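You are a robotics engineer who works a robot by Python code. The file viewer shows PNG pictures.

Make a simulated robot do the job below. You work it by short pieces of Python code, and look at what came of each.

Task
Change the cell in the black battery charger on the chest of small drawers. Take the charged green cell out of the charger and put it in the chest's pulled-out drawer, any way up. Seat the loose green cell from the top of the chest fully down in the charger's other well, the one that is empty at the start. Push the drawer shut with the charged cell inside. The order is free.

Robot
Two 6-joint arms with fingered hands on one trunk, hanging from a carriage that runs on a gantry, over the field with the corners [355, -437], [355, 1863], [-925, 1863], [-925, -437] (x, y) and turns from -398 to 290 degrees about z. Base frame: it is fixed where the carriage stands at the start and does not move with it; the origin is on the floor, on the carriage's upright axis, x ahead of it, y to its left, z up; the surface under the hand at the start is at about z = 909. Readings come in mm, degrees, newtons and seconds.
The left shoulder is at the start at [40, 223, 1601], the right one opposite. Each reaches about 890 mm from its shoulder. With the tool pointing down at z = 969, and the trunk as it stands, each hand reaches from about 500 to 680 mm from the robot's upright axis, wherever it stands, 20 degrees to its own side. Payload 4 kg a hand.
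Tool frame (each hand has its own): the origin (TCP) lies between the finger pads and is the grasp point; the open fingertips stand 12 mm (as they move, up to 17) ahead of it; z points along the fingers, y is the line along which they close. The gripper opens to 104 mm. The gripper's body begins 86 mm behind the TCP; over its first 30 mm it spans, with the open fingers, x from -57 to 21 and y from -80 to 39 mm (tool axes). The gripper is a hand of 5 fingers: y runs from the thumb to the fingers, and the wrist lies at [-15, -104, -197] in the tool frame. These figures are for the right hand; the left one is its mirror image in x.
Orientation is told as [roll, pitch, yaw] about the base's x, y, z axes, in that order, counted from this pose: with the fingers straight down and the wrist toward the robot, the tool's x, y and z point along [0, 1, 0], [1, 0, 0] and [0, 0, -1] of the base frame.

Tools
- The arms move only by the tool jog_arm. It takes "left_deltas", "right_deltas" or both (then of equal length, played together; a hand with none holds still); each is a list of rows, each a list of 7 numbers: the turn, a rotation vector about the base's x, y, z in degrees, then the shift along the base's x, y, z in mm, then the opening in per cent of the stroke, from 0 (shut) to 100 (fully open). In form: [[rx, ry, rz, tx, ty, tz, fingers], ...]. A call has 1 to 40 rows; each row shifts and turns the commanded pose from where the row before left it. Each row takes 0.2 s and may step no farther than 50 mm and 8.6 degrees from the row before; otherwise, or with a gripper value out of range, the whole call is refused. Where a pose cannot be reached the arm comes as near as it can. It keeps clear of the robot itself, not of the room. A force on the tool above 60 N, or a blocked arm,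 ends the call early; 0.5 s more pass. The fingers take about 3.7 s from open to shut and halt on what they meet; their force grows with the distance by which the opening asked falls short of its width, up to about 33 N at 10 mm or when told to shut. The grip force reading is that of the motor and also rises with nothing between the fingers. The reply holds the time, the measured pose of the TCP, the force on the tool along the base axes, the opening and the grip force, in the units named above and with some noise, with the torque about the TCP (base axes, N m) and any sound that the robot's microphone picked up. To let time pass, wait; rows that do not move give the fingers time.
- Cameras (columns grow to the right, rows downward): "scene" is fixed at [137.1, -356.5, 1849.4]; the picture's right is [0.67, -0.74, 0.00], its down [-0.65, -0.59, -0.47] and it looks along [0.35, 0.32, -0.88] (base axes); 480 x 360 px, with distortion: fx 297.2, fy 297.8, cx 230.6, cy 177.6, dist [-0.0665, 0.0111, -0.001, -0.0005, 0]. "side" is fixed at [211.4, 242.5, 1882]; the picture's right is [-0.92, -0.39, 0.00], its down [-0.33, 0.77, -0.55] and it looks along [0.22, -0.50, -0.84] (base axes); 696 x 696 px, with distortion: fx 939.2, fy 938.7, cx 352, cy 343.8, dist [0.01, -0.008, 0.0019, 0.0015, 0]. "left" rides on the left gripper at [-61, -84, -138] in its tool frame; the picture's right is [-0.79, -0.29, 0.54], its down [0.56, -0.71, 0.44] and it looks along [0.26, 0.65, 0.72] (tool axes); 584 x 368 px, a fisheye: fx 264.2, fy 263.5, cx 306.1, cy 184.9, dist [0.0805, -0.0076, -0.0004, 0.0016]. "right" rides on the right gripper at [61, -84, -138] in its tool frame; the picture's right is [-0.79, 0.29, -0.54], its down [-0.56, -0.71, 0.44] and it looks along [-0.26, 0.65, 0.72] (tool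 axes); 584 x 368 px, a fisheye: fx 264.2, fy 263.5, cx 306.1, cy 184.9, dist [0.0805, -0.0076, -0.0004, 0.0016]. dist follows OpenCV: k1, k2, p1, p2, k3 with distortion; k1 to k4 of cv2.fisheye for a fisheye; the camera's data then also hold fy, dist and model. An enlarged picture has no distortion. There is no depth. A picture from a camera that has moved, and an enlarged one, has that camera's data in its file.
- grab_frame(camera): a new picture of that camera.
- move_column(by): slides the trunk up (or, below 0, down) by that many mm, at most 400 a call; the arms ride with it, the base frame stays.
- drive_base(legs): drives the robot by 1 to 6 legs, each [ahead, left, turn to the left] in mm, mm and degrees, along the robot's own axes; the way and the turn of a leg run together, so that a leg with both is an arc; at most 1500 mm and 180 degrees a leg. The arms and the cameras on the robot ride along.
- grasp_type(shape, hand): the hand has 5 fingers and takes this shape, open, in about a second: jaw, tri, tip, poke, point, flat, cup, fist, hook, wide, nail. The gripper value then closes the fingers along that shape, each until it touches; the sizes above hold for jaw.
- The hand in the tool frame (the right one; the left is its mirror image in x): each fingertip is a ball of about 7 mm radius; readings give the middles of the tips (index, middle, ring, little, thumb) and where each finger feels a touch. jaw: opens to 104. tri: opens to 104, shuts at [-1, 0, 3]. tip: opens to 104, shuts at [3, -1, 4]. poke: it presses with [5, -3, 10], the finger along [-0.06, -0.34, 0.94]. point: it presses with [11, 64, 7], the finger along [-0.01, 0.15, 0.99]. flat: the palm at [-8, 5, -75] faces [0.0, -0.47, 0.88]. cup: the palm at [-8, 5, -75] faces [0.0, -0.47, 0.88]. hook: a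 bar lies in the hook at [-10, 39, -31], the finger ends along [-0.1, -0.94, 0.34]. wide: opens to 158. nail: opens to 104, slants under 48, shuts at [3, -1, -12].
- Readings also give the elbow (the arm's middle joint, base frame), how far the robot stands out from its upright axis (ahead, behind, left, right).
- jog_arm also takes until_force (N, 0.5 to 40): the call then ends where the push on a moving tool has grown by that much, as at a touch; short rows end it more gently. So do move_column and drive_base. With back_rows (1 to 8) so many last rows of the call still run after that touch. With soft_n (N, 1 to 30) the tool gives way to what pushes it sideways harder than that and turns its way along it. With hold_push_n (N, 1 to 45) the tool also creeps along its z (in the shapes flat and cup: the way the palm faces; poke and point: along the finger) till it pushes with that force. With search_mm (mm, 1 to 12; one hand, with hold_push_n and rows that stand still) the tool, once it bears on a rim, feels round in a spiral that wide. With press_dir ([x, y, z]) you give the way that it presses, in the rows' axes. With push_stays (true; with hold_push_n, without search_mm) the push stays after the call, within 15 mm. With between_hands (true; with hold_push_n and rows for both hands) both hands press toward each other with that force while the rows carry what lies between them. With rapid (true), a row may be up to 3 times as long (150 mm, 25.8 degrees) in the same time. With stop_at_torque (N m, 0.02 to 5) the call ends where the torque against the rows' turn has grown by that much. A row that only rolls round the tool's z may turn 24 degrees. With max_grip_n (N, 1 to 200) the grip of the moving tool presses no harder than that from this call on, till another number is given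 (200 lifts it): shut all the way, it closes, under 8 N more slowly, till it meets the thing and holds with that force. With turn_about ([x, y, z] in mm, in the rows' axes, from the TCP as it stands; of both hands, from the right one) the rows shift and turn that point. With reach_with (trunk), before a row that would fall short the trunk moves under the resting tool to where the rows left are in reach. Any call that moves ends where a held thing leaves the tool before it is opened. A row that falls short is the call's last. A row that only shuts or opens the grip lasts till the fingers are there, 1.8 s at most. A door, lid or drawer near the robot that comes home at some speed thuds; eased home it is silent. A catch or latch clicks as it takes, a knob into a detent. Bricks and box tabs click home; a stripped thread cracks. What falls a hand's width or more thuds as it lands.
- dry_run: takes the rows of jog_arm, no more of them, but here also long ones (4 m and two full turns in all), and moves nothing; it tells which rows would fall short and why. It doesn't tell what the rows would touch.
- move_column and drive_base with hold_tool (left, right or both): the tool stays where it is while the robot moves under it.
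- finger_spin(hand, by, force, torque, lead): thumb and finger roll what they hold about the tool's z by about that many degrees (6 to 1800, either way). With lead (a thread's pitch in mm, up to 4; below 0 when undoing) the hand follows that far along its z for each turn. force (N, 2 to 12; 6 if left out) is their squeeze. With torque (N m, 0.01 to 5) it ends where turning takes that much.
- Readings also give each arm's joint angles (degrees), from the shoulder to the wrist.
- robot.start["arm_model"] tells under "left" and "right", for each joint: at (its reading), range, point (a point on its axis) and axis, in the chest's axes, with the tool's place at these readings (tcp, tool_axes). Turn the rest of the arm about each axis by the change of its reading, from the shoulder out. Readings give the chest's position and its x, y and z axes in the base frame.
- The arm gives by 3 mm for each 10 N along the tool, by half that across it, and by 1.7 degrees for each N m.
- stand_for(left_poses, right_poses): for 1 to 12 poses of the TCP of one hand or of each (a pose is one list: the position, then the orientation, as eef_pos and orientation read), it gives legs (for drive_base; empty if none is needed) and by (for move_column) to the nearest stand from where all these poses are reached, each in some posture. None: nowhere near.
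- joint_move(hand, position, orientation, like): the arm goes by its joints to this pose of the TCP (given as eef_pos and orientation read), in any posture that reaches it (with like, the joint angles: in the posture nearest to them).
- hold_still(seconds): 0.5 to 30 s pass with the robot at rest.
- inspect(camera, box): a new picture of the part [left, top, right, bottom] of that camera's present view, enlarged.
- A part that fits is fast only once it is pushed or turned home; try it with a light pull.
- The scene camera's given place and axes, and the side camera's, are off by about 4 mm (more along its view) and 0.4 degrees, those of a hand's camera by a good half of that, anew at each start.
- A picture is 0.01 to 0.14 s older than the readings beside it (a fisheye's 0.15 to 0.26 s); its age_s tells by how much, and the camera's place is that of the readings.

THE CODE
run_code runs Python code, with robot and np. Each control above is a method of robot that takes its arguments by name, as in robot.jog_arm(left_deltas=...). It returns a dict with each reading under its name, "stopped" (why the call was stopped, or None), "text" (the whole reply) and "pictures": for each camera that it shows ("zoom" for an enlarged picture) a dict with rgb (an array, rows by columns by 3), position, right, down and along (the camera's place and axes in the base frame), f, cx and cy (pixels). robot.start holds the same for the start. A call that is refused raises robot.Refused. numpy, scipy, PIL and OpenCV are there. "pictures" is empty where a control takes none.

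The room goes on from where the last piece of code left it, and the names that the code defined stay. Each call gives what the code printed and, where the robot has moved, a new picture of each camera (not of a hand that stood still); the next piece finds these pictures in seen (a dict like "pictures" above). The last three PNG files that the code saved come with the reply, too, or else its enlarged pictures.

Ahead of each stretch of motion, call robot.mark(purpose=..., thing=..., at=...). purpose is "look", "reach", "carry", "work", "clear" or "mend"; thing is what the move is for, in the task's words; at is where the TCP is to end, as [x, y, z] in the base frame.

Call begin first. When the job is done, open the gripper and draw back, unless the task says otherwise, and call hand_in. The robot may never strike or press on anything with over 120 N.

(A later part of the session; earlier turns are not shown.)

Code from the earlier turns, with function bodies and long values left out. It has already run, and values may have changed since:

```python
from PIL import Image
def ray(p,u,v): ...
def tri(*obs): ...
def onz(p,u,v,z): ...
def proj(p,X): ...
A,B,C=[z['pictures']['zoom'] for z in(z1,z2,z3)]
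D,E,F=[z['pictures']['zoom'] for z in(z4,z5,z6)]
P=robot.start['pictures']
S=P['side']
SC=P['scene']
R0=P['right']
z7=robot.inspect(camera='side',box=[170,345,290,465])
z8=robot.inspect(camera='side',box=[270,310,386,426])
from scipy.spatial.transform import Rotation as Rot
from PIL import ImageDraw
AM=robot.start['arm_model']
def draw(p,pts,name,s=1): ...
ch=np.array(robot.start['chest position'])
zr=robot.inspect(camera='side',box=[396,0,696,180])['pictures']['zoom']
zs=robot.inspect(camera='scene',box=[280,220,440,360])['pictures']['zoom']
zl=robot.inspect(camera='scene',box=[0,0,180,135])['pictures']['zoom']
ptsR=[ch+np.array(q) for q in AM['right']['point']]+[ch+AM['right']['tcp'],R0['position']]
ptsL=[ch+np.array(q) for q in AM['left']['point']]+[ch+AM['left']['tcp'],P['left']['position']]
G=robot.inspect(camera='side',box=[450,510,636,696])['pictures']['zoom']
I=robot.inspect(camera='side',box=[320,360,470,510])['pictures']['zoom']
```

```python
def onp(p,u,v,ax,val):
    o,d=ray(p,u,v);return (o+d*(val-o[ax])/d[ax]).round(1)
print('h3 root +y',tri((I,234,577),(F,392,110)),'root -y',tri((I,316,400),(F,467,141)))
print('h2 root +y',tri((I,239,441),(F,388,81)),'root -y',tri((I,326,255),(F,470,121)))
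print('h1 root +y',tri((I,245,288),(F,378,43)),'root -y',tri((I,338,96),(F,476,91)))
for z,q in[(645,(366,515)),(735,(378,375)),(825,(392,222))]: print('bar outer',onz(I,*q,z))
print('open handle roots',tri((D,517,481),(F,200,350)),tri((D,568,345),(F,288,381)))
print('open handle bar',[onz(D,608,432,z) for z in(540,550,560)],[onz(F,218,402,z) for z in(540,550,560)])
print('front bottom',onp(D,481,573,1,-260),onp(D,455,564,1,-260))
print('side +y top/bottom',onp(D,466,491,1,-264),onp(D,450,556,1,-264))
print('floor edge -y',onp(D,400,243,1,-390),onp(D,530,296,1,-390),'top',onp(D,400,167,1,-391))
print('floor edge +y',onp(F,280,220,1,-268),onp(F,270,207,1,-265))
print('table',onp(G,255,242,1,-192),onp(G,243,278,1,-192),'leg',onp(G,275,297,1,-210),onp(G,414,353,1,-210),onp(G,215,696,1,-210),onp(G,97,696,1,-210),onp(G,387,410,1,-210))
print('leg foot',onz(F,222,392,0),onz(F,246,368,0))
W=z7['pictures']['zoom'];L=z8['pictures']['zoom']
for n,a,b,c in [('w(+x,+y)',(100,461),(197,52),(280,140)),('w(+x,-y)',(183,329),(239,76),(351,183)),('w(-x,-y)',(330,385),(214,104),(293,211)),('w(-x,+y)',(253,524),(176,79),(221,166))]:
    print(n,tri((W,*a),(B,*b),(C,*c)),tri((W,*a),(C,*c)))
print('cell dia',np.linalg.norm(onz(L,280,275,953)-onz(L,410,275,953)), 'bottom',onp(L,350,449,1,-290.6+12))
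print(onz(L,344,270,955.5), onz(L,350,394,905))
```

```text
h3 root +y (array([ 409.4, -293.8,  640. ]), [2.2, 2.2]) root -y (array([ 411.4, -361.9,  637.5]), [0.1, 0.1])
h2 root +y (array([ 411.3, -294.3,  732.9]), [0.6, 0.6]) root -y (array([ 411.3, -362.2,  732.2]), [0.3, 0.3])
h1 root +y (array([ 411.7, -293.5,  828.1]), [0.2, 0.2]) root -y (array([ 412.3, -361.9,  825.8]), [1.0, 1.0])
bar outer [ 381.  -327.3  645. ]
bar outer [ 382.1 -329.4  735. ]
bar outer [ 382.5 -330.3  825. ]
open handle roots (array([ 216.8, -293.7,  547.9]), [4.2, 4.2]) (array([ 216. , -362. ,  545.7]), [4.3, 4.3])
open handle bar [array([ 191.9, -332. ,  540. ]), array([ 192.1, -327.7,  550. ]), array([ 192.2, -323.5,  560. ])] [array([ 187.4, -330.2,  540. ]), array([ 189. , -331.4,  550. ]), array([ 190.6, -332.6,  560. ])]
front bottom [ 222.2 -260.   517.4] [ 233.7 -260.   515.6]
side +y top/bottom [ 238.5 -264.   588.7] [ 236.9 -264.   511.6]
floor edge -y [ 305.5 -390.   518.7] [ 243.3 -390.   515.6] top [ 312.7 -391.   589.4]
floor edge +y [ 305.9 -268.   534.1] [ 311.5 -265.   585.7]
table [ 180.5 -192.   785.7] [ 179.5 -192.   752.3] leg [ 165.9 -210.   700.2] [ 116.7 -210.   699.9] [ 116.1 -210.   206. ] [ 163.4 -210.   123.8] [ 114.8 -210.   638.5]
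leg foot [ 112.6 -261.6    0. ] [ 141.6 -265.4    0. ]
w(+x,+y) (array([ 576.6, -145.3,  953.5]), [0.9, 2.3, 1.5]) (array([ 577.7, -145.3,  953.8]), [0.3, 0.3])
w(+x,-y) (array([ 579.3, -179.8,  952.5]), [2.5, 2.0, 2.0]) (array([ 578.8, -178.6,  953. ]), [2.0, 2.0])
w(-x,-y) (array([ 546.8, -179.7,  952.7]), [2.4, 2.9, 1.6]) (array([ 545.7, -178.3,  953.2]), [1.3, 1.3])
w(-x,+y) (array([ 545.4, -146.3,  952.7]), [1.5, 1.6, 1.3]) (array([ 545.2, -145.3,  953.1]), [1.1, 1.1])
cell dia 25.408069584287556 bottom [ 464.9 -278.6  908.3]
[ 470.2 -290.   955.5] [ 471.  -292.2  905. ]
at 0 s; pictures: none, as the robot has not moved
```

```python
from scipy.optimize import least_squares
R00=np.array([[0,1,0],[1,0,0],[0,0,-1.]]).T   # columns: tool axes in base
def Rof(rpy): return Rot.from_euler('xyz',rpy,degrees=True).as_matrix()@R00
def fk(q,chest,head=0,side='right'):
    m=AM[side];Rc=Rot.from_euler('z',head,degrees=True).as_matrix()
    Rm=Rc.copy();t=np.array(chest,float);pts=[];axs=[]
    for i in range(7):
        p=np.array(m['point'][i]);a=np.array(m['axis'][i])
        pts.append(Rm@p+t);axs.append(Rm@a)
        if i==2: continue
        Ri=Rot.from_rotvec(a/np.linalg.norm(a)*np.radians(q[i]-m['at'][i])).as_matrix()
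        t=t+Rm@(p-Ri@p);Rm=Rm@Ri
    return Rm@np.array(m['tcp'])+t,Rm@np.array(m['tool_axes']).T,pts,axs
IDX=[0,1,3,4,5,6]
def ik(pos,Rt,chest,q0,head=0,side='right'):
    rg=np.array(AM[side]['range'])[IDX]
    def full(x):
        q=np.zeros(7);q[IDX]=x;return q
    def res(x):
        p,Rm,_,_=fk(full(x),chest,head,side)
        return np.r_[p-pos,200*Rot.from_matrix(Rm@Rt.T).as_rotvec()]
    x0=np.clip(np.array(q0)[IDX],rg[:,0]+1e-3,rg[:,1]-1e-3)
    s=least_squares(res,x0,bounds=(rg[:,0],rg[:,1]),max_nfev=60)
    return full(s.x),float(np.linalg.norm(s.fun))
def spheres(q,chest,head=0,side='right',op=26):
    p,Rm,pts,axs=fk(q,chest,head,side);out=[]
    sg=1 if side=='right' else -1
    def cap(n,a,b,r,k=6):
        for s in np.linspace(0,1,k): out.append((n,a+(b-a)*s,r))
    T=lambda v:p+Rm@(np.array(v,float)*[sg,1,1])
    w=pts[5];fa=axs[4]*np.sign(axs[4]@(w-pts[4]));fe=pts[4]+fa*(fa@(w-pts[4]));off=(fe-w)/np.linalg.norm(fe-w)
    cap('upper',pts[1],pts[3],58);cap('elbow',pts[3],pts[4]+fa*25,55,4);cap('fore',pts[4],fe,40,8)
    cap('wrist',w-off*5,fe+off*2,52,4);cap('wrist2',fe,fe-fa*45,48,3)
    cap('neck',w,w+axs[6]*np.sign(axs[6]@(p-w))*70,46,4)
    for x in(-37,-18,1): cap('palm',T([x,-48,-122]),T([x,12,-85]),24,4)
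    cap('cam',T([64,-92,-147]),T([61,-84,-138]),22,2)
    for x in(10,-10): 
        cap('fing',T([x,25,-78]),T([x,op/2+25,-38]),12,3);cap('tip',T([x,op/2+25,-38]),T([x,op/2+7,3]),9,4)
    for x in(-30,-48): cap('ring',T([x,25,-75]),T([x,25,-30]),12,3);cap('ring',T([x,25,-30]),T([x,-10,-25]),11,3)
    cap('thumb',T([3,-45,-90]),T([0,-op/2-22,-45]),16,3);cap('tip',T([0,-op/2-22,-45]),T([0,-op/2-7,3]),9,4)
    return out
BOX={'table':([-900,-800,735],[181,-191,786]),'leg':([114,-262,0],[168,-208,740]),'apron':([-900,-230,635],[166,-208,740]),'apron2':([140,-780,670],[164,-208,740]),
 'chest':([409,-700,300],[705,50,890]),'top':([399,-706,880],[705,56,909]),'shelf':([507,-800,1385],[715,70,1560]),'wall':([712,-900,0],[900,2000,2500]),'wall2':([-900,-1000,0],[900,-790,2500]),
 'board':([125,80,780],[520,1250,900]),'radio':([540,-680,905],[690,-440,1080])}
for j in range(-2,3):
    for i,z in enumerate([453,547,640,733,827]):
        if not(j==0 and i==1): BOX[f'h{j}_{i}']=([379,-367+147*j,z-5],[411,-289+147*j,z+5])
BN=list(BOX);LO=np.array([BOX[k][0] for k in BN],float);HI=np.array([BOX[k][1] for k in BN],float)
def clear(sp,skip=(),n=1):
    sp=[s for s in sp if s[0] not in skip]
    c=np.array([s[1] for s in sp])[:,None];r=np.array([s[2] for s in sp])[:,None]
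    d=np.linalg.norm(np.maximum(np.maximum(LO-c,c-HI),0),axis=2)-r
    o=[]
    for j in np.argsort(d.min(0))[:n]:
        i=d[:,j].argmin();o.append((round(float(d[i,j])),sp[i][0],BN[j]))
    return o
q0=np.array(AM['right']['at'])
np.set_printoptions(suppress=True,precision=1,linewidth=170)
for chest in([0,0,1250],[0,100,1250],[100,0,1280],[0,200,1200]):
  print(chest)
  q=q0.copy()
  for yaw in(0,-20,-40,-60,-75,-90):
    q,e=ik(np.array([315,-315,560.]),Rof([0,0,yaw]),chest,q)
    print('  ',yaw,q,round(e,1),clear(spheres(q,chest,op=45),n=3))
```

```text
[0, 0, 1250]
   0 [-20.8   6.4   0.   85.    7.4 -27.2  -1.2] 0.0 [(-48, 'wrist2', 'table'), (-11, 'wrist2', 'leg'), (-10, 'wrist2', 'apron2')]
   -20 [-20.5   1.9   0.   79.6 -24.9 -26.3  40.5] 0.0 [(-48, 'wrist2', 'table'), (-37, 'wrist2', 'leg'), (-33, 'wrist2', 'apron2')]
   -40 [-18.6  -1.2   0.   75.8 -44.  -35.1  71.1] 0.0 [(-48, 'wrist2', 'table'), (-42, 'wrist2', 'leg'), (-42, 'wrist2', 'apron')]
   -60 [-15.   -4.2   0.   72.5 -50.3 -47.9  90.1] 0.0 [(-42, 'wrist2', 'table'), (-22, 'wrist2', 'leg'), (-20, 'wrist2', 'apron')]
   -75 [-11.4  -5.9   0.   69.5 -50.7 -57.9 101.5] 0.0 [(-27, 'fore', 'table'), (2, 'fore', 'leg'), (2, 'fore', 'apron')]
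   -90 [ -7.1  -6.8   0.   65.9 -48.4 -67.5 112.1] 0.0 [(-19, 'fore', 'table'), (-1, 'cam', 'h1_3'), (8, 'cam', 'chest')]
[0, 100, 1250]
   0 [-19.4  19.9   0.   80.3  26.9 -24.6  -7.9] 0.0 [(-48, 'wrist2', 'table'), (-3, 'wrist2', 'leg'), (-3, 'wrist', 'apron2')]
   -20 [-19.4  14.6   0.   76.4  -8.1 -23.5  35.6] 0.0 [(-48, 'wrist2', 'table'), (-31, 'wrist2', 'leg'), (-29, 'wrist2', 'apron')]
   -40 [-17.7  11.1   0.   73.5 -29.4 -32.   67.9] 0.0 [(-48, 'wrist2', 'table'), (-41, 'wrist2', 'leg'), (-40, 'wrist2', 'apron')]
   -60 [-14.3   7.8   0.   71.3 -36.6 -44.9  86.8] 0.0 [(-37, 'wrist2', 'table'), (-16, 'wrist2', 'leg'), (-15, 'wrist2', 'apron')]
   -75 [-10.8   5.9   0.   68.9 -37.7 -55.   97.9] 0.0 [(-18, 'fore', 'table'), (8, 'fore', 'leg'), (8, 'fore', 'apron')]
   -90 [ -6.5   4.6   0.   65.6 -36.4 -64.6 108.2] 0.0 [(-9, 'elbow', 'table'), (-1, 'cam', 'h1_3'), (8, 'cam', 'chest')]
[100, 0, 1280]
   0 [-31.4   6.2   0.   83.5   8.8 -15.2  -2.7] 0.0 [(-47, 'wrist2', 'table'), (-5, 'wrist2', 'leg'), (-3, 'wrist2', 'apron2')]
   -20 [-31.1   4.6   0.   73.1 -53.5 -12.5  73.4] 0.0 [(-48, 'wrist', 'leg'), (-48, 'wrist2', 'table'), (-48, 'wrist2', 'apron2')]
   -40 [-29.6   0.8   0.   72.7 -60.6 -25.9  92.5] 0.0 [(-48, 'wrist2', 'table'), (-46, 'wrist2', 'leg'), (-44, 'wrist2', 'apron')]
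   -60 [-26.4  -3.1   0.   71.9 -59.2 -40.  103.4] 0.0 [(-48, 'wrist2', 'table'), (-28, 'wrist2', 'leg'), (-26, 'wrist2', 'apron')]
   -75 [-23.2  -5.3   0.   70.6 -56.3 -50.4 111.2] 0.0 [(-31, 'fore', 'table'), (1, 'wrist2', 'leg'), (3, 'wrist2', 'apron')]
   -90 [-19.5  -6.7   0.   68.8 -51.9 -60.4 119.2] 0.0 [(-15, 'fore', 'table'), (-1, 'cam', 'h1_3'), (8, 'cam', 'chest')]
[0, 200, 1200]
   0 [-22.4  36.3   0.   82.5  45.8 -24.9 -10.7] 0.0 [(-48, 'wrist2', 'table'), (-3, 'wrist', 'apron2'), (-1, 'wrist2', 'leg')]
   -20 [-22.7  30.2   0.   81.5  11.1 -25.5  31.5] 0.0 [(-48, 'wrist2', 'table'), (-28, 'wrist2', 'leg'), (-28, 'wrist2', 'apron')]
   -40 [-21.   25.8   0.   80.3  -9.6 -34.7  61.6] 0.0 [(-48, 'wrist2', 'table'), (-40, 'wrist2', 'leg'), (-39, 'wrist2', 'apron')]
   -60 [-17.3  21.9   0.   79.2 -18.2 -48.   80.2] 0.0 [(-31, 'wrist2', 'table'), (-10, 'wrist2', 'leg'), (-9, 'wrist2', 'apron')]
   -75 [-13.4  19.4   0.   77.3 -20.7 -58.4  91. ] 0.0 [(-18, 'elbow', 'table'), (9, 'fore', 'leg'), (10, 'fore', 'apron')]
   -90 [ -8.9  17.6   0.   74.3 -21.1 -68.1 101. ] 0.0 [(-9, 'elbow', 'table'), (-1, 'cam', 'h1_3'), (8, 'cam', 'chest')]
at 0 s; pictures: none, as the robot has not moved
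```

```python
from scipy.optimize import minimize
import time
def ev(chest,pos,rpy,qs,head=0,op=45,skip=()):
    q,e=ik(np.array(pos,float),Rof(rpy),chest,qs,head)
    return q,e,clear(spheres(q,chest,head,op=op),skip,n=3)
qs=np.array([-5,5,0,55,-37,-50,98.])
t=time.time()
for pitch in(0,10,20):
  res=[]
  for chest in([0,0,1300],[0,0,1340],[100,0,1350],[180,0,1350],[100,100,1340],[180,100,1340],[250,100,1350]):
    best=None
    for yaw in(-30,-50,-65,-80,-95):
      for x in(295,310,325):
        q,e,c=ev(chest,[x,-312,560],[0,pitch,yaw],qs)
        if e<1 and(best is None or c[0][0]>best[0][0][0]): best=(c,yaw,x,q)
    print(pitch,chest,best)
print(time.time()-t)
```

```text
0 [0, 0, 1300] ([(-10, 'cam', 'chest'), (-6, 'fore', 'table'), (0, 'cam', 'h1_3')], -95, 325, array([  1.9,  -5.9,   0. ,  44.9, -49.9, -62.5, 125.7]))
0 [0, 0, 1340] ([(-1, 'fore', 'table'), (0, 'cam', 'h1_3'), (5, 'cam', 'chest')], -95, 310, array([  7.3,  -4.9,   0. ,  26.6, -55. , -54.2, 137.3]))
0 [100, 0, 1350] ([(0, 'cam', 'h1_3'), (0, 'fore', 'table'), (5, 'cam', 'chest')], -95, 310, array([ -8.7,  -5.2,   0. ,  41.7, -56.6, -53.2, 137.9]))
0 [180, 0, 1350] ([(0, 'cam', 'h1_3'), (4, 'fore', 'table'), (5, 'cam', 'chest')], -95, 310, array([-19.7,  -5.2,   0. ,  49. , -59.5, -50.7, 141.4]))
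0 [100, 100, 1340] ([(0, 'cam', 'h1_3'), (5, 'cam', 'chest'), (8, 'fore', 'table')], -95, 310, array([ -9.7,   4.1,   0. ,  45.3, -45.2, -49.6, 129.9]))
0 [180, 100, 1340] ([(1, 'fore', 'table'), (3, 'cam', 'h1_3'), (20, 'cam', 'chest')], -95, 295, array([-22.5,   4.6,   0. ,  53. , -47.7, -46.5, 135.2]))
0 [250, 100, 1350] ([(0, 'cam', 'h1_3'), (5, 'cam', 'chest'), (14, 'wrist2', 'table')], -95, 310, array([-26.7,   5. ,   0. ,  49.8, -53.2, -41.7, 143.4]))
10 [0, 0, 1300] ([(-7, 'cam', 'chest'), (-3, 'fore', 'table'), (12, 'cam', 'h1_3')], -95, 325, array([ -0.8,  -3.5,   0. ,  53.8, -35.4, -60.9, 114.8]))
10 [0, 0, 1340] ([(2, 'fore', 'table'), (8, 'cam', 'chest'), (12, 'cam', 'h1_3')], -95, 310, array([  2.9,  -2.9,   0. ,  39. , -39.2, -51.8, 122.6]))
10 [100, 0, 1350] ([(6, 'fore', 'table'), (8, 'cam', 'chest'), (12, 'cam', 'h1_3')], -95, 310, array([-12. ,  -3. ,   0. ,  51.1, -41. , -49.4, 124.5]))
10 [180, 0, 1350] ([(8, 'cam', 'chest'), (11, 'fore', 'table'), (12, 'cam', 'h1_3')], -95, 310, array([-22.6,  -3. ,   0. ,  57.3, -43.7, -45.8, 128.1]))
10 [100, 100, 1340] ([(8, 'cam', 'chest'), (8, 'fore', 'table'), (12, 'cam', 'h1_3')], -95, 310, array([-11.9,   6.9,   0. ,  52.6, -27.8, -47.2, 116.5]))
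10 [180, 100, 1340] ([(8, 'cam', 'chest'), (12, 'cam', 'h1_3'), (12, 'fore', 'table')], -95, 310, array([-22.9,   7.5,   0. ,  59. , -29.5, -43.7, 120.6]))
10 [250, 100, 1350] ([(8, 'cam', 'chest'), (12, 'cam', 'h1_3'), (13, 'cam', 'h0_3')], -95, 310, array([-29.1,   7.7,   0. ,  56.3, -35. , -36.5, 128.7]))
20 [0, 0, 1300] ([(0, 'fore', 'table'), (12, 'palm', 'h0_2'), (12, 'cam', 'h1_3')], -65, 325, array([ -4.5,   0.9,   0. ,  62. , -18.5, -51.7,  75.9]))
20 [0, 0, 1340] ([(12, 'palm', 'h0_2'), (12, 'cam', 'h1_3'), (13, 'fore', 'table')], -65, 325, array([  1.3,   1. ,   0. ,  45.4, -22. , -41.6,  80.9]))
20 [100, 0, 1350] ([(12, 'palm', 'h0_2'), (12, 'cam', 'h1_3'), (13, 'cam', 'h0_3')], -65, 325, array([-13.4,   1.1,   0. ,  56.7, -23.4, -38.5,  83.1]))
20 [180, 0, 1350] ([(12, 'palm', 'h0_2'), (12, 'cam', 'h1_3'), (13, 'cam', 'h0_3')], -65, 325, array([-24. ,   1.3,   0. ,  62.5, -26. , -34.1,  86.7]))
20 [100, 100, 1340] ([(13, 'fore', 'table'), (18, 'palm', 'h0_2'), (27, 'cam', 'h1_3')], -50, 310, array([-15. ,  12.4,   0. ,  58.1,  -3.2, -32.8,  56.9]))
20 [180, 100, 1340] ([(14, 'wrist2', 'table'), (20, 'cam', 'h1_3'), (21, 'cam', 'h0_3')], -65, 310, array([-25.3,  12.3,   0. ,  62.8,  -9.4, -31.7,  78.6]))
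20 [250, 100, 1350] ([(14, 'wrist2', 'table'), (18, 'palm', 'h0_2'), (27, 'cam', 'h1_3')], -50, 310, array([-31.3,  12.8,   0. ,  59.1, -10.8, -18.2,  67.6]))
3.3255908489227295
at 0 s; pictures: none, as the robot has not moved
```

```python
L0=P['left']
for z in(800,850,900): print('board edge',z,[onz(L0,*q,z)[:2] for q in[(385,366),(450,341),(520,330),(583,319)]],[onz(SC,*q,z)[:2] for q in[(181,195),(165,157),(153,125),(140,110)]])
def clear2(sp,dx,tipfree=False,n=3):
    ex={'front':([221+dx,-398,516],[234+dx,-260,596]),'hdl':([187+dx,-367,542],[221+dx,-289,552]),'s+':([234+dx,-269,512],[411,-262,590]),'s-':([234+dx,-396,512],[411,-389,590])}
    if dx>175: ex.pop('s+');ex.pop('s-')
    names=BN+list(ex);lo=np.vstack([LO]+[ex[k][0] for k in ex]);hi=np.vstack([HI]+[ex[k][1] for k in ex])
    c=np.array([s[1] for s in sp])[:,None];r=np.array([s[2] for s in sp])[:,None]
    g=np.maximum(lo-c,c-hi);d=np.linalg.norm(np.maximum(g,0),axis=2)+np.minimum(g.max(2),0)-r
    if tipfree:
        for i,s in enumerate(sp):
            for k in('front','chest','s+','s-','hdl'):
                if k in names:
                    if s[0]=='tip': d[i,names.index(k)]=99
                    elif s[0] in('fing','thumb','ring'): d[i,names.index(k)]+=20
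    o=[]
    for j in np.argsort(d.min(0))[:n]:
        i=d[:,j].argmin();o.append((round(float(d[i,j]),1),sp[i][0],names[j]))
    return o
def opt(chest,head,kind,x0):
    st={'q':np.array([-10,5,0,55,-20,-40,60.])}
    def f(x,v=False):
        if kind=='place': pos=[x[3],np.clip(x[4],-360,-300),560];dx=0
        elif kind=='p0': pos=[203,np.clip(x[4],-380,-282),580];dx=0
        else: pos=[394,np.clip(x[4],-380,-282),578];dx=190
        Rt=Rof(x[:3]);q,e=ik(np.array(pos,float),Rt,chest,st['q'],head)
        if e<1: st['q']=q
        c=clear2(spheres(q,chest,head,op=45 if kind=='place' else 5),dx,kind!='place')
        tilt=np.degrees(np.arccos(-Rt[2,2]))
        if v: return np.round(x[:3]),np.round(pos),round(tilt),q,round(e,1),c
        return -min(c[0][0],40)+3*e+(2*max(0,tilt-20) if kind=='place' else 0)+max(0,25-q[3])+max(0,15-abs(q[5]))
    x0=np.array(x0,float)
    s=minimize(f,x0,method='Nelder-Mead',options=dict(maxfev=200,initial_simplex=np.vstack([x0,x0+np.diag([10,10,20,15,-15])])))
    return f(s.x,True)
t=time.time()
for chest,head in(([0,0,1340],0),([0,100,1330],0),([0,100,1360],25),([100,100,1370],25),([100,0,1380],25)):
    print(chest,head)
    print('  place',opt(chest,head,'place',[0,18,-55,315,-310]))
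    print('  p0',opt(chest,head,'p0',[0,0,-95,0,-282]))
    print('  p1',opt(chest,head,'p1',[0,-5,-35,0,-282]))
print(time.time()-t)
```

```text
board edge 800 [array([499.3, 540.2]), array([491.5, 414.7]), array([448.9, 303.5]), array([403.8, 204.8])] [array([368.7, 113.6]), array([443.7, 290.4]), array([520.1, 456.5]), array([536.7, 568.4])]
board edge 850 [array([500.1, 523.2]), array([493.1, 409.8]), array([454.6, 309.3]), array([413.9, 220.2])] [array([357.7,  91.2]), array([429.1, 259.6]), array([501.8, 417.8]), array([517.7, 524.4])]
board edge 900 [array([501. , 506.2]), array([494.7, 404.9]), array([460.3, 315.1]), array([424. , 235.5])] [array([346.7,  68.8]), array([414.5, 228.8]), array([483.6, 379.1]), array([498.6, 480.3])]
[0, 0, 1340] 0
  place (array([ -0.,  19., -61.]), array([ 326., -313.,  560.]), 19, array([  1. ,   0.9,   0. ,  45.3, -23.8, -40. ,  79. ]), 0.0, [(9.2, 'ring', 's-'), (9.3, 'tip', 's+'), (9.5, 'cam', 'h1_3')])
  p0 (array([ -15.,   -3., -182.]), array([ 203., -316.,  580.]), 16, array([ 10.2,   6.9,   0. ,  35.8,  17.6, -88.5, 165.8]), 0.0, [(7.8, 'palm', 'apron2'), (8.0, 'wrist', 'h0_3'), (8.0, 'ring', 'leg')])
  p1 (array([  2.,  -2., -47.]), array([ 394., -290.,  578.]), 3, array([  3.3,  -1.3,   0. ,  34.1, -76.5, -27.9, 115.1]), 0.0, [(-13.4, 'palm', 'chest'), (-13.3, 'fore', 'table'), (-13.3, 'fing', 'h0_2')])
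[0, 100, 1330] 0
  place (array([ 2., 20., -5.]), array([ 296., -305.,  560.]), 20, array([ -2.4,  14.8,   0. ,  53.4,  24.8, -35.6,  -9. ]), 0.0, [(19.4, 'tip', 's+'), (19.4, 'wrist2', 'table'), (19.6, 'palm', 'h0_2')])
  p0 (array([-34.,  -8., -70.]), array([ 203., -302.,  580.]), 35, array([ -0.2,  -0.4,   0. ,  32.1, -60. , -67.5, 103. ]), 0.0, [(22.0, 'fing', 'front'), (22.2, 'neck', 'table'), (23.3, 'ring', 'leg')])
  p1 (array([  1.,  -4., -55.]), array([ 394., -289.,  578.]), 4, array([  5.3,   5.5,   0. ,  32.6, -67.1, -29.2, 114.3]), 0.0, [(-14.3, 'fing', 'h0_2'), (-14.1, 'cam', 'h1_3'), (-12.4, 'palm', 'chest')])
[0, 100, 1360] 25
  place (array([ -1.,  18., -60.]), array([ 322., -313.,  560.]), 19, array([-15.3,  18.9,   0. ,  41.5,  -0.7, -26.2,  90.8]), 0.0, [(9.6, 'tip', 's+'), (9.6, 'ring', 's-'), (9.7, 'cam', 'h1_3')])
  p0 (array([-33.,  -7., -85.]), array([ 203., -308.,  580.]), 34, array([ -4.9,   8.3,   0. ,  25.1, -25.1, -67.5, 118. ]), 0.0, [(21.6, 'fing', 'front'), (21.7, 'ring', 'leg'), (21.8, 'ring', 'apron2')])
  p1 (array([  9.,   1., -48.]), array([ 394., -282.,  578.]), 9, array([-14.2,  19.6,   0. ,  32.6, -80.5, -15.1, 161.4]), 0.0, [(-10.2, 'fing', 'h0_2'), (-10.1, 'cam', 'h1_3'), (-8.9, 'palm', 'chest')])
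[100, 100, 1370] 25
  place (array([  0.,  19., -61.]), array([ 326., -313.,  560.]), 19, array([-25.5,  15.3,   0. ,  42.8, -14.8, -18. , 107.2]), 0.0, [(9.3, 'ring', 's-'), (9.3, 'tip', 's+'), (9.4, 'wrist2', 'table')])
  p0 (array([-33.,  -4., -90.]), array([ 203., -312.,  580.]), 33, array([-17.2,   6.6,   0. ,  34.6, -20.2, -64.8, 121.2]), 0.0, [(20.6, 'fing', 'front'), (20.6, 'ring', 'apron2'), (20.8, 'wrist2', 'table')])
  p1 (array([  2.,  -3., -35.]), array([ 394., -282.,  578.]), 4, array([ -24.3,   17.3,    0. ,   36.6, -103.4,  -21.7,  171.7]), 0.0, [(-14.1, 'fing', 'h0_2'), (-14.1, 'palm', 'chest'), (6.8, 'wrist2', 'table')])
[100, 0, 1380] 25
  place (array([ -1.,  20., -62.]), array([ 324., -313.,  560.]), 20, array([-23.9,   7.1,   0. ,  49. , -23.3, -27.8, 110.3]), 0.0, [(9.2, 'tip', 's+'), (9.2, 'ring', 's-'), (9.2, 'cam', 'h1_3')])
  p0 (array([ -33.,    4., -105.]), array([ 203., -308.,  580.]), 33, array([-17. ,   2.7,   0. ,  44.8,  -6.4, -71.5, 121.4]), 0.0, [(16.4, 'fing', 'front'), (17.6, 'ring', 'apron2'), (18.2, 'wrist', 'h1_3')])
  p1 (array([  0.,  -6., -16.]), array([ 394., -282.,  578.]), 6, array([ -22.3,   12.2,    0. ,   38.1, -125.3,  -24.3,  171.7]), 0.0, [(-12.4, 'palm', 'chest'), (-12.4, 'fing', 'h0_2'), (5.2, 'wrist2', 'table')])
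20.37699031829834
at 0 s; pictures: none, as the robot has not moved
```

```python
robot.mark(purpose='reach',thing='loose green cell',at=[471,-291,944])
r=robot.grasp_type(shape='tri',hand='right');print(r['text'])
zr=robot.inspect(camera='side',box=[396,0,596,180])['pictures']['zoom']
```

```text
time_s: 0.9
left_eef_pos: [592.0, 424.5, 1180.9]
left_orientation: [0.0, 0.0, 0.1]
left_wrist_force: [-0.2, -0.2, 0.1]
left_ft_torque: [0.0, 0.01, 0.01]
left_grip_width: 103.3
left_finger_force: 0.0
left_shape: jaw
left_fingertips: [[-11.9, 58.1, 2.8], [10.2, 58.6, 3.4], [30.3, 59.1, 0.3], [55.2, 55.0, -17.1], [-0.6, -59.4, 2.4]]
left_joint angles: [21.8, 22.4, 0.0, 84.5, 23.1, -69.7, -2.2]
left_elbow: [186.4, 354.0, 1314.0]
right_eef_pos: [393.7, -484.0, 1180.7]
right_orientation: [0.1, 0.0, 0.1]
right_wrist_force: [0.7, 0.4, 0.8]
right_ft_torque: [0.01, 0.0, 0.0]
right_grip_width: 103.8
right_finger_force: 0.2
right_shape: tri
right_fingertips: [[10.7, 58.1, 3.1], [-9.8, 58.6, 3.3], [-25.9, -6.7, -49.5], [-42.7, -11.6, -55.1], [-0.4, -59.1, 2.5]]
right_joint angles: [-43.7, 80.0, 0.0, 113.4, 20.9, -26.5, 61.0]
right_elbow: [20.4, -561.9, 1536.8]
trunk travel left (down, up): [-774.0, 26.0]
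robot x, y, heading: [0.8, -2.3, 0.1]
stands out: [668.0, 94.0, 487.0, 632.0]
chest position: [0.6, -0.3, 1601.0]
chest axes: [[1.0, 0.0, 0.0], [0.0, 1.0, 0.0], [0.0, 0.0, 1.0]]
at 1 s; pictures: scene, side, 018_zoom.png
```

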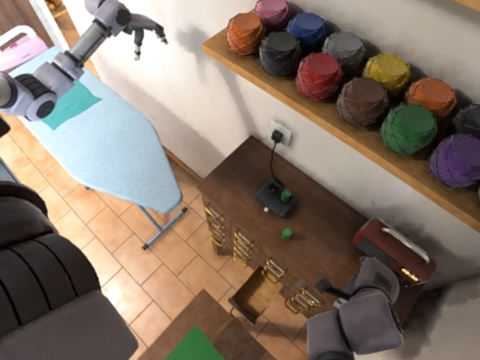

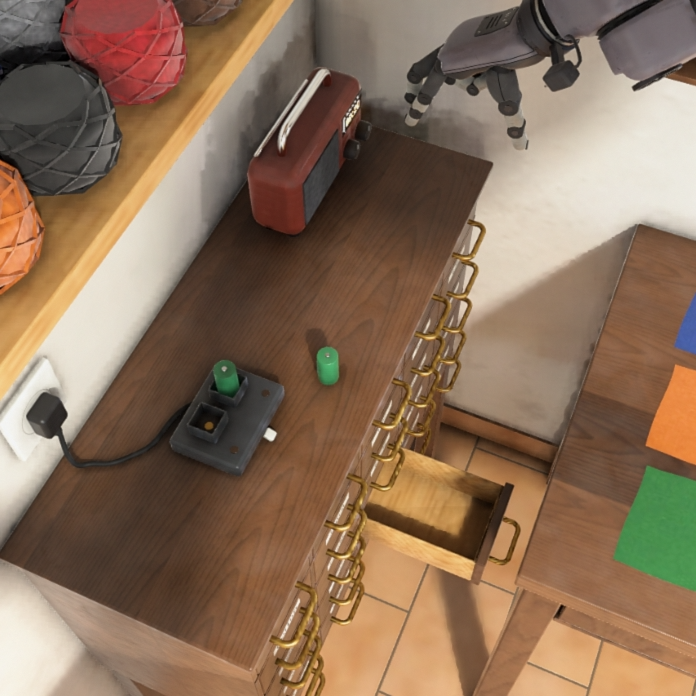

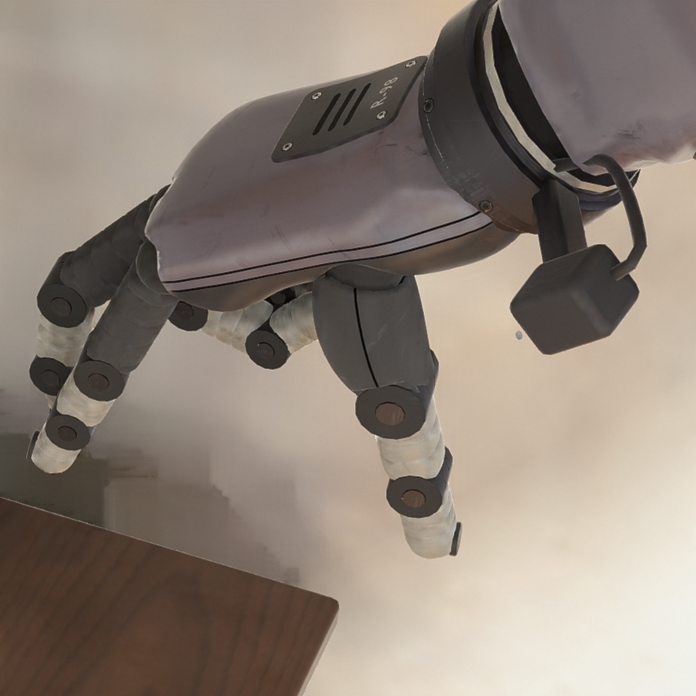

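```python
tcp=np.array(r['right_eef_pos'])
def toolpt(p,u,v,tx):
    X=onp(p,u,v,1,tcp[1]+tx+2);return (R00.T@(X-tcp)).round(0)
for n,u,v,tx in[('idx tip',52,455,11),('idx dip',66,432,18),('idx pip',98,380,19),('idx mcp',160,268,19),('th tip',432,535,0),('th ip',413,498,8),('th mp',389,413,10),('th base',360,285,0),('knuckle back',165,195,-5),('palm low',240,310,12),('neck low',520,235,10)]:
    print(n,toolpt(zr,u,v,tx))
def spheres(q,chest,head=0,side='right',op=26):
    p,Rm,pts,axs=fk(q,chest,head,side);out=[]
    sg=1 if side=='right' else -1
    def cap(n,a,b,r,k=6):
        for s in np.linspace(0,1,k): out.append((n,a+(b-a)*s,r))
    T=lambda v:p+Rm@(np.array(v,float)*[sg,1,1])
    w=pts[5];fa=axs[4]*np.sign(axs[4]@(w-pts[4]));fe=pts[4]+fa*(fa@(w-pts[4]));off=(fe-w)/np.linalg.norm(fe-w)
    cap('upper',pts[1],pts[3],58);cap('elbow',pts[3],pts[4]+fa*25,55,4);cap('fore',pts[4],fe,38,8)
    cap('wrist',w-off*0,fe+off*0,50,4);cap('wrist2',fe,fe-fa*35,46,3)
    cap('neck',w,w+axs[6]*np.sign(axs[6]@(p-w))*65,44,4)
    for x in(-37,-18,1): cap('palm',T([x,-48,-122]),T([x,12,-78]),22,4)
    cap('cam',T([64,-92,-147]),T([62,-87,-141]),20,2)
    for x in(10,-10): 
        cap('fing',T([x,20,-68]),T([x,op*.22+34,-34]),11,3);cap('tip',T([x,op*.22+34,-34]),T([x,op/2+7,3]),8,4)
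    for x in(-30,-48): cap('ring',T([x,20,-72]),T([x,25,-40]),10,3);cap('ring',T([x,25,-40]),T([x,-10,-45]),10,3)
    cap('thumb',T([3,-42,-90]),T([0,-op*.2-34,-45]),15,3);cap('tip',T([0,-op*.2-34,-45]),T([0,-op/2-7,3]),8,4)
    return out
t=time.time()
for chest,head in(([0,0,1280],0),([0,100,1280],0),([0,100,1230],0),([0,200,1270],0),([0,200,1220],0),([0,100,1290],25),([0,200,1270],25)):
    print(chest,head)
    print('  place',opt(chest,head,'place',[0,18,0,300,-315]))
    print('  p0',opt(chest,head,'p0',[-34,-8,-70,0,-300]))
    print('  p1',opt(chest,head,'p1',[-25,-25,-25,0,-282]))
print(time.time()-t)
```

```text
idx tip [13. 54.  7.]
idx dip [ 20.  48. -11.]
idx pip [ 21.  39. -35.]
idx mcp [ 21.  24. -82.]
th tip [  2. -64.   5.]
th ip [ 10. -57. -15.]
th mp [ 12. -46. -46.]
th base [  2. -30. -78.]
knuckle back [ -3.  31. -86.]
palm low [ 14.   1. -69.]
neck low [  12.  -72. -118.]
[0, 0, 1280] 0
  place (array([ 9., 18., 26.]), array([ 294., -320.,  560.]), 20, array([ -8.9,  12.3,   0. ,  75.4,  32.4, -54.6, -35.1]), 0.0, [(12.7, 'fore', 'table'), (12.7, 'fing', 's+'), (12.7, 'ring', 's-')])
  p0 (array([-43.,   2., -56.]), array([ 203., -286.,  580.]), 43, array([ -8.8, -12.5,   0. ,  52.6, -67.6, -76.6,  77.8]), 0.0, [(23.3, 'fing', 'front'), (23.6, 'palm', 's+'), (24.3, 'ring', 'leg')])
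  p1 (array([-11., -27., -53.]), array([ 394., -282.,  578.]), 29, array([   6.8,   -8.3,    0. ,   26. , -100.9,  -61.5,  131.6]), 0.0, [(-5.3, 'palm', 'h1_2'), (-5.3, 'fing', 'h0_2'), (-5.3, 'palm', 'chest')])
[0, 100, 1280] 0
  place (array([11., 17.,  9.]), array([ 303., -308.,  560.]), 20, array([ -7. ,  22.3,   0. ,  67.3,  45.2, -46.9, -25.3]), 0.0, [(16.8, 'fing', 's+'), (16.8, 'ring', 's-'), (16.8, 'fore', 'table')])
  p0 (array([-34., -10., -70.]), array([ 203., -308.,  580.]), 35, array([ -9.1,  -0.6,   0. ,  54. , -58.3, -74.7,  93. ]), 0.0, [(22.2, 'fing', 'front'), (22.4, 'neck', 'table'), (23.7, 'ring', 'apron2')])
  p1 (array([-19., -25., -36.]), array([ 394., -282.,  578.]), 31, array([   0.1,    2.9,    0. ,   36.9, -102.5,  -45.3,  121. ]), 0.0, [(-7.7, 'palm', 'h1_2'), (-7.7, 'ring', 'h0_2'), (-6.4, 'palm', 'chest')])
[0, 100, 1230] 0
  place (array([10., 17., 31.]), array([ 294., -322.,  560.]), 19, array([-10.2,  28.3,   0. ,  78.6,  51.3, -59.5, -41.4]), 0.0, [(11.7, 'ring', 's-'), (11.7, 'fing', 's+'), (11.8, 'palm', 'h0_2')])
  p0 (array([-37.,  -9., -65.]), array([ 203., -307.,  580.]), 38, array([-14.8,  -1.4,   0. ,  69. , -59.7, -79.3,  81.4]), 0.0, [(22.2, 'thumb', 'front'), (22.5, 'neck', 'table'), (24.3, 'ring', 'apron2')])
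  p1 (array([-19., -25., -36.]), array([ 394., -282.,  578.]), 31, array([ -7.3,   2. ,   0. ,  56.4, -91.1, -44.7, 104.3]), 0.0, [(-7.7, 'palm', 'h1_2'), (-7.7, 'ring', 'h0_2'), (-6.0, 'palm', 'chest')])
[0, 200, 1270] 0
  place (array([ 3., 20., -0.]), array([ 298., -309.,  560.]), 20, array([ -3.9,  28.7,   0. ,  59.5,  43.8, -44.2, -21.3]), 0.0, [(20.4, 'ring', 's-'), (20.4, 'fing', 's+'), (20.9, 'fore', 'table')])
  p0 (array([-31.,  -9., -76.]), array([ 203., -310.,  580.]), 32, array([ -8.4,  10.5,   0. ,  54.9, -43.9, -71.4,  91.7]), 0.0, [(22.6, 'fing', 'front'), (22.7, 'ring', 'apron2'), (23.8, 'palm', 'leg')])
  p1 (array([ -8., -34., -45.]), array([ 394., -282.,  578.]), 35, array([   3.1,   12.7,    0. ,   26.5, -113.3,  -45.5,  151. ]), 0.0, [(-2.7, 'fing', 'h0_2'), (-2.2, 'palm', 'h1_2'), (6.0, 'fing', 'chest')])
[0, 200, 1220] 0
  place (array([ 8., 18., 13.]), array([ 299., -313.,  560.]), 20, array([ -8.2,  36.4,   0. ,  69.7,  58. , -52.7, -31.1]), 0.0, [(15.8, 'ring', 's-'), (15.8, 'fore', 'table'), (16.1, 'fing', 's+')])
  p0 (array([-36.,  -9., -67.]), array([ 203., -309.,  580.]), 37, array([-14.7,  11. ,   0. ,  69.6, -46.2, -76.6,  79.5]), 0.0, [(22.1, 'fing', 'front'), (22.6, 'neck', 'table'), (24.0, 'ring', 'apron2')])
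  p1 (array([-23., -45., -35.]), array([ 394., -298.,  578.]), 50, array([   1. ,   12.8,    0. ,   30.7, -116.2,  -57.2,  142.7]), 0.0, [(-3.7, 'fing', 'h0_2'), (-1.3, 'palm', 'h1_2'), (6.8, 'fing', 'chest')])
[0, 100, 1290] 25
  place (array([ 4., 16., 17.]), array([ 298., -319.,  560.]), 16, array([-35.8,  32.2,   0. ,  73.1,  55.8, -20.1, -16.5]), 0.0, [(16.0, 'ring', 's-'), (16.0, 'fing', 's+'), (16.4, 'palm', 'h0_2')])
  p0 (array([-44.,   1., -57.]), array([ 203., -287.,  580.]), 44, array([-24.1,   5.5,   0. ,  63.3, -36.9, -79. ,  87.7]), 0.0, [(23.1, 'palm', 'front'), (23.2, 'elbow', 'table'), (23.4, 'ring', 'leg')])
  p1 (array([-10., -27., -52.]), array([ 394., -282.,  578.]), 29, array([-13.2,   9.4,   0. ,  43.3, -73. , -59.7, 135.2]), 0.0, [(-5.2, 'fing', 'h0_2'), (-5.2, 'palm', 'h1_2'), (-3.6, 'palm', 'chest')])
[0, 200, 1270] 25
  place (array([ 1., 16.,  3.]), array([ 302., -312.,  560.]), 16, array([-37.9,  39.7,   0. ,  66.2,  66.9, -15.8, -10.7]), 0.0, [(20.1, 'ring', 's-'), (20.1, 'fing', 's+'), (20.2, 'palm', 'h0_2')])
  p0 (array([-43.,  -2., -56.]), array([ 203., -298.,  580.]), 43, array([-30.6,  16.2,   0. ,  63.9, -30. , -72.6,  90.5]), 0.0, [(22.9, 'fing', 'front'), (23.6, 'neck', 'table'), (25.2, 'thumb', 'leg')])
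  p1 (array([  6., -39., -63.]), array([ 394., -282.,  578.]), 40, array([-12.2,  16.6,   0. ,  26.8, -85.7, -60.5, 169.5]), 0.0, [(-1.6, 'fing', 'h0_2'), (1.4, 'palm', 'h1_2'), (15.9, 'fing', 'chest')])
27.86121416091919
at 1 s; pictures: none, as the robot has not moved
```

```python
def tipofs(op): return np.array([9,op/2+7,3.])
def optp(chest,head,dx,op,x0,yz=None,qs=[-5,10,0,50,-70,-55,110.]):
    st={'q':np.array(qs)}
    def f(x,v=False):
        y,z=(np.clip(x[3],-385,-274),np.clip(x[4],530,582)) if yz is None else yz
        tip=np.array([(206 if dx==0 else 214+dx),y,z]);Rt=Rof(x[:3]);pos=tip-Rt@tipofs(op)
        q,e=ik(pos,Rt,chest,st['q'],head)
        if e<1: st['q']=q
        sp=spheres(q,chest,head,op=op)
        sp=[(('th' if (n=='tip' and i>len(sp)-5) else n),c,r_) for i,(n,c,r_) in enumerate(sp)]
        c=clear2(sp,dx,True)
        if v: return np.round(x[:3]),np.round(tip),np.round(pos),q,round(e,1),c
        return -min(c[0][0],40)+3*e+max(0,25-q[3])+max(0,15-abs(q[5]))+max(0,q[6]-160)
    x0=np.array(x0,float)
    s=minimize(f,x0,method='Nelder-Mead',options=dict(maxfev=220,initial_simplex=np.vstack([x0,x0+np.diag([10,10,15,-10,-10])])))
    return f(s.x,True)
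t=time.time()
for chest,head in(([0,200,1270],0),([0,200,1220],0),([0,260,1230],0)):
  for op in(55,100):
    print(chest,head,op)
    print('  p0',optp(chest,head,0,op,[-34,-8,-70,-280,578]))
    print('  pm',optp(chest,head,95,op,[-25,-15,-55,-280,578]))
    print('  p1',optp(chest,head,190,op,[-15,-30,-40,-276,575]))
print(time.time()-t)
```

```text
[0, 200, 1270] 0 55
  p0 (array([-44.,  13., -85.]), array([ 206., -282.,  582.]), array([ 199., -251.,  598.]), array([ -1.2,  10.4,   0. ,  58.4, -21.4, -90.6,  69.1]), 0.0, [(17.8, 'fing', 'front'), (17.8, 'ring', 'leg'), (18.5, 'wrist', 'h1_3')])
  pm (array([  26.,  -10., -100.]), array([ 309., -274.,  582.]), array([ 305., -239.,  575.]), array([-12.4,   5.2,   0. ,  55.8, -66.5, -50.6, 156.6]), 0.0, [(40.3, 'fing', 'front'), (44.7, 'cam', 'h1_3'), (45.6, 'palm', 'leg')])
  p1 (array([-13., -30., -41.]), array([ 404., -293.,  571.]), array([ 374., -277.,  558.]), array([   2.4,   12.5,    0. ,   25.5, -112.4,  -42.8,  146.4]), 0.0, [(7.2, 'palm', 'h1_2'), (8.1, 'fing', 'h0_2'), (8.1, 'wrist', 'leg')])
[0, 200, 1270] 0 100
  p0 (array([-45.,  16., -85.]), array([ 206., -298.,  582.]), array([ 197., -246.,  606.]), array([ -1.6,  10.9,   0. ,  60.8, -19. , -93.2,  65. ]), 0.0, [(18.4, 'ring', 'leg'), (18.4, 'wrist', 'h1_3'), (19.5, 'fing', 'front')])
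  pm (array([  33.,    6., -107.]), array([ 309., -274.,  582.]), array([ 317., -217.,  586.]), array([-15.7,   4.8,   0. ,  66.4, -51.9, -46.8, 157.5]), 0.0, [(40.4, 'fing', 'front'), (43.0, 'neck', 'table'), (45.0, 'cam', 'h1_3')])
  p1 (array([-12., -29., -39.]), array([ 404., -274.,  568.]), array([ 358., -248.,  544.]), array([   0.4,   11. ,    0. ,   25.1, -118.3,  -43.6,  151.2]), 0.0, [(14.4, 'palm', 'h1_2'), (14.5, 'wrist', 'leg'), (14.8, 'wrist', 'apron')])
[0, 200, 1220] 0 55
  p0 (array([-44.,  13., -85.]), array([ 206., -289.,  582.]), array([ 199., -258.,  598.]), array([  -6. ,   13.2,    0. ,   73.4,  -18.4, -100.2,   65.3]), 0.0, [(17.7, 'ring', 'leg'), (17.8, 'fing', 'front'), (17.9, 'wrist', 'h1_3')])
  pm (array([  28.,   -8., -101.]), array([ 309., -274.,  582.]), array([ 306., -239.,  575.]), array([-18.2,   5.3,   0. ,  72. , -59.5, -55.2, 148.1]), 0.0, [(41.0, 'fing', 'front'), (44.7, 'palm', 'leg'), (46.1, 'cam', 'h1_3')])
  p1 (array([  8., -32., -60.]), array([ 404., -292.,  559.]), array([ 381., -270.,  542.]), array([  -4.2,   11.8,    0. ,   39.8, -102.7,  -44. ,  154. ]), 0.0, [(19.1, 'palm', 'h1_2'), (19.1, 'thumb', 'h1_1'), (19.2, 'elbow', 'table')])
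[0, 200, 1220] 0 100
  p0 (array([-46.,  19., -83.]), array([ 206., -279.,  582.]), array([ 196., -229.,  609.]), array([  -6.5,   11.2,    0. ,   77.4,  -17.6, -104.3,   58.9]), 0.0, [(18.8, 'fing', 'front'), (18.8, 'ring', 'leg'), (19.0, 'wrist', 'h1_3')])
  pm (array([  35.,   -2., -103.]), array([ 309., -282.,  582.]), array([ 313., -225.,  577.]), array([-19.7,   4.8,   0. ,  73.3, -60.3, -50.7, 156.6]), 0.0, [(40.3, 'fing', 'front'), (45.6, 'palm', 'leg'), (46.6, 'th', 'h1_1')])
  p1 (array([ -5., -42., -47.]), array([ 404., -274.,  569.]), array([ 367., -247.,  533.]), array([  -0.4,    9.7,    0. ,   26.2, -120.8,  -56.2,  159.8]), 0.0, [(28.5, 'fing', 'chest'), (28.6, 'wrist', 'leg'), (29.0, 'palm', 'h1_2')])
[0, 260, 1230] 0 55
  p0 (array([-44.,   6., -84.]), array([ 206., -293.,  579.]), array([ 198., -260.,  591.]), array([ -2.8,  16.4,   0. ,  60.9, -22.6, -91. ,  69.4]), 0.0, [(16.4, 'wrist', 'h1_3'), (16.4, 'ring', 'leg'), (16.5, 'fing', 'front')])
  pm (array([ -3., -25., -69.]), array([ 309., -296.,  582.]), array([ 289., -269.,  571.]), array([-15.1,  14.4,   0. ,  58.9, -67.8, -50.3, 123.8]), 0.0, [(34.2, 'fing', 'front'), (37.6, 'palm', 'leg'), (39.5, 'palm', 'apron')])
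  p1 (array([  3., -31., -59.]), array([ 404., -303.,  556.]), array([ 380., -281.,  540.]), array([   3.2,   17.4,    0. ,   25.2, -106.3,  -40.5,  160. ]), 0.0, [(17.2, 'palm', 'h1_2'), (17.2, 'wrist', 'leg'), (18.5, 'wrist', 'apron')])
[0, 260, 1230] 0 100
  p0 (array([-50.,   9., -79.]), array([ 206., -280.,  582.]), array([ 193., -226.,  599.]), array([ -3.8,  12.3,   0. ,  63.8, -28.1, -95. ,  61.8]), 0.0, [(18.0, 'ring', 'leg'), (18.0, 'fing', 'front'), (18.1, 'wrist', 'h1_3')])
  pm (array([  38.,    9., -113.]), array([ 309., -285.,  582.]), array([ 322., -229.,  588.]), array([-17.9,  13. ,   0. ,  73.6, -41.1, -49. , 159.7]), 0.0, [(41.6, 'fing', 'front'), (43.0, 'neck', 'table'), (43.9, 'th', 'h1_2')])
  p1 (array([ -6., -35., -45.]), array([ 404., -274.,  559.]), array([ 363., -245.,  530.]), array([   0.4,   15.5,    0. ,   25.2, -117.7,  -45. ,  159.5]), 0.0, [(25.6, 'fing', 'chest'), (25.6, 'wrist', 'leg'), (25.6, 'palm', 'h1_2')])
34.28304886817932
at 1 s; pictures: none, as the robot has not moved
```

```python
for pos in([471,-291,944],[562,-162,974],[562,-212,974],[562,-162,1030]):
    print(ev([0,200,1601],pos,[0,0,0],[10,30,0,50,20,-40,0]))
ql,e=ik(np.array([592,625,1181.]),Rof([0,0,0]),[0,200,1245],AM['left']['at'],0,'left');print(ql,e,fk(ql,[0,200,1245],0,'left')[2][3])
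robot.mark(purpose='reach',thing='loose green cell',at=[471,-291,944])
r=robot.drive_base(legs=[[0,200,0]]);print(r['text'])
```

```text
(array([ 10.1,  24.5,   0. ,  54.9,  42.5, -33.2, -25.9]), 2.786519388242481e-13, [(24, 'tip', 'top'), (43, 'tip', 'chest'), (100, 'ring', 'radio')])
(array([ 18.9,   9.7,   0. ,  54.9,  15.3, -37.5,  -9.2]), 4.4676174196588133e-13, [(54, 'tip', 'top'), (73, 'tip', 'chest'), (95, 'fing', 'wall')])
(array([ 21.8,  14.7,   0. ,  49.5,  24.4, -36.3, -16.2]), 4.2794072131967666e-13, [(54, 'tip', 'top'), (73, 'tip', 'chest'), (95, 'fing', 'wall')])
(array([ 15.1,  11.1,   0. ,  70.4,  13.7, -48.9,  -4.9]), 3.4925560592813486e-13, [(95, 'fing', 'wall'), (110, 'tip', 'top'), (111, 'wrist', 'shelf')])
[  58.8   26.6    0.    94.6   27.7 -115.     2.4] 3.7255819002584882 [ 318.8  576.9 1111.2]
time_s: 2.7
left_eef_pos: [592.4, 622.5, 1180.0]
left_orientation: [0.0, 0.0, 0.1]
left_wrist_force: [-0.6, -0.3, 0.5]
left_ft_torque: [0.0, 0.01, 0.04]
left_grip_width: 103.3
left_finger_force: 0.1
left_shape: jaw
left_fingertips: [[-11.9, 58.1, 2.8], [10.2, 58.6, 3.4], [30.3, 59.1, 0.3], [55.2, 55.0, -17.1], [-0.6, -59.4, 2.4]]
left_joint angles: [21.8, 22.4, 0.0, 84.5, 23.1, -69.7, -2.2]
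left_elbow: [186.8, 550.4, 1317.4]
right_eef_pos: [394.1, -286.2, 1179.9]
right_orientation: [0.1, 0.0, 0.1]
right_wrist_force: [-0.4, -0.1, 0.6]
right_ft_torque: [-0.01, 0.03, 0.05]
right_grip_width: 103.8
right_finger_force: 0.1
right_shape: tri
right_fingertips: [[10.7, 58.1, 3.1], [-9.8, 58.6, 3.3], [-25.3, -7.3, -55.0], [-43.1, -10.9, -62.7], [0.1, -59.7, 1.1]]
right_joint angles: [-43.7, 80.0, 0.0, 113.4, 20.9, -26.5, 61.0]
right_elbow: [17.9, -363.3, 1535.5]
trunk travel left (down, up): [-774.0, 26.0]
robot x, y, heading: [-0.2, 200.7, 0.3]
stands out: [668.0, 94.0, 487.0, 632.0]
chest position: [-1.0, 197.6, 1600.9]
chest axes: [[1.0, 0.0, 0.0], [0.0, 1.0, 0.0001], [0.0, -0.0001, 1.0]]
at 3 s; pictures: scene, right, left, side
```

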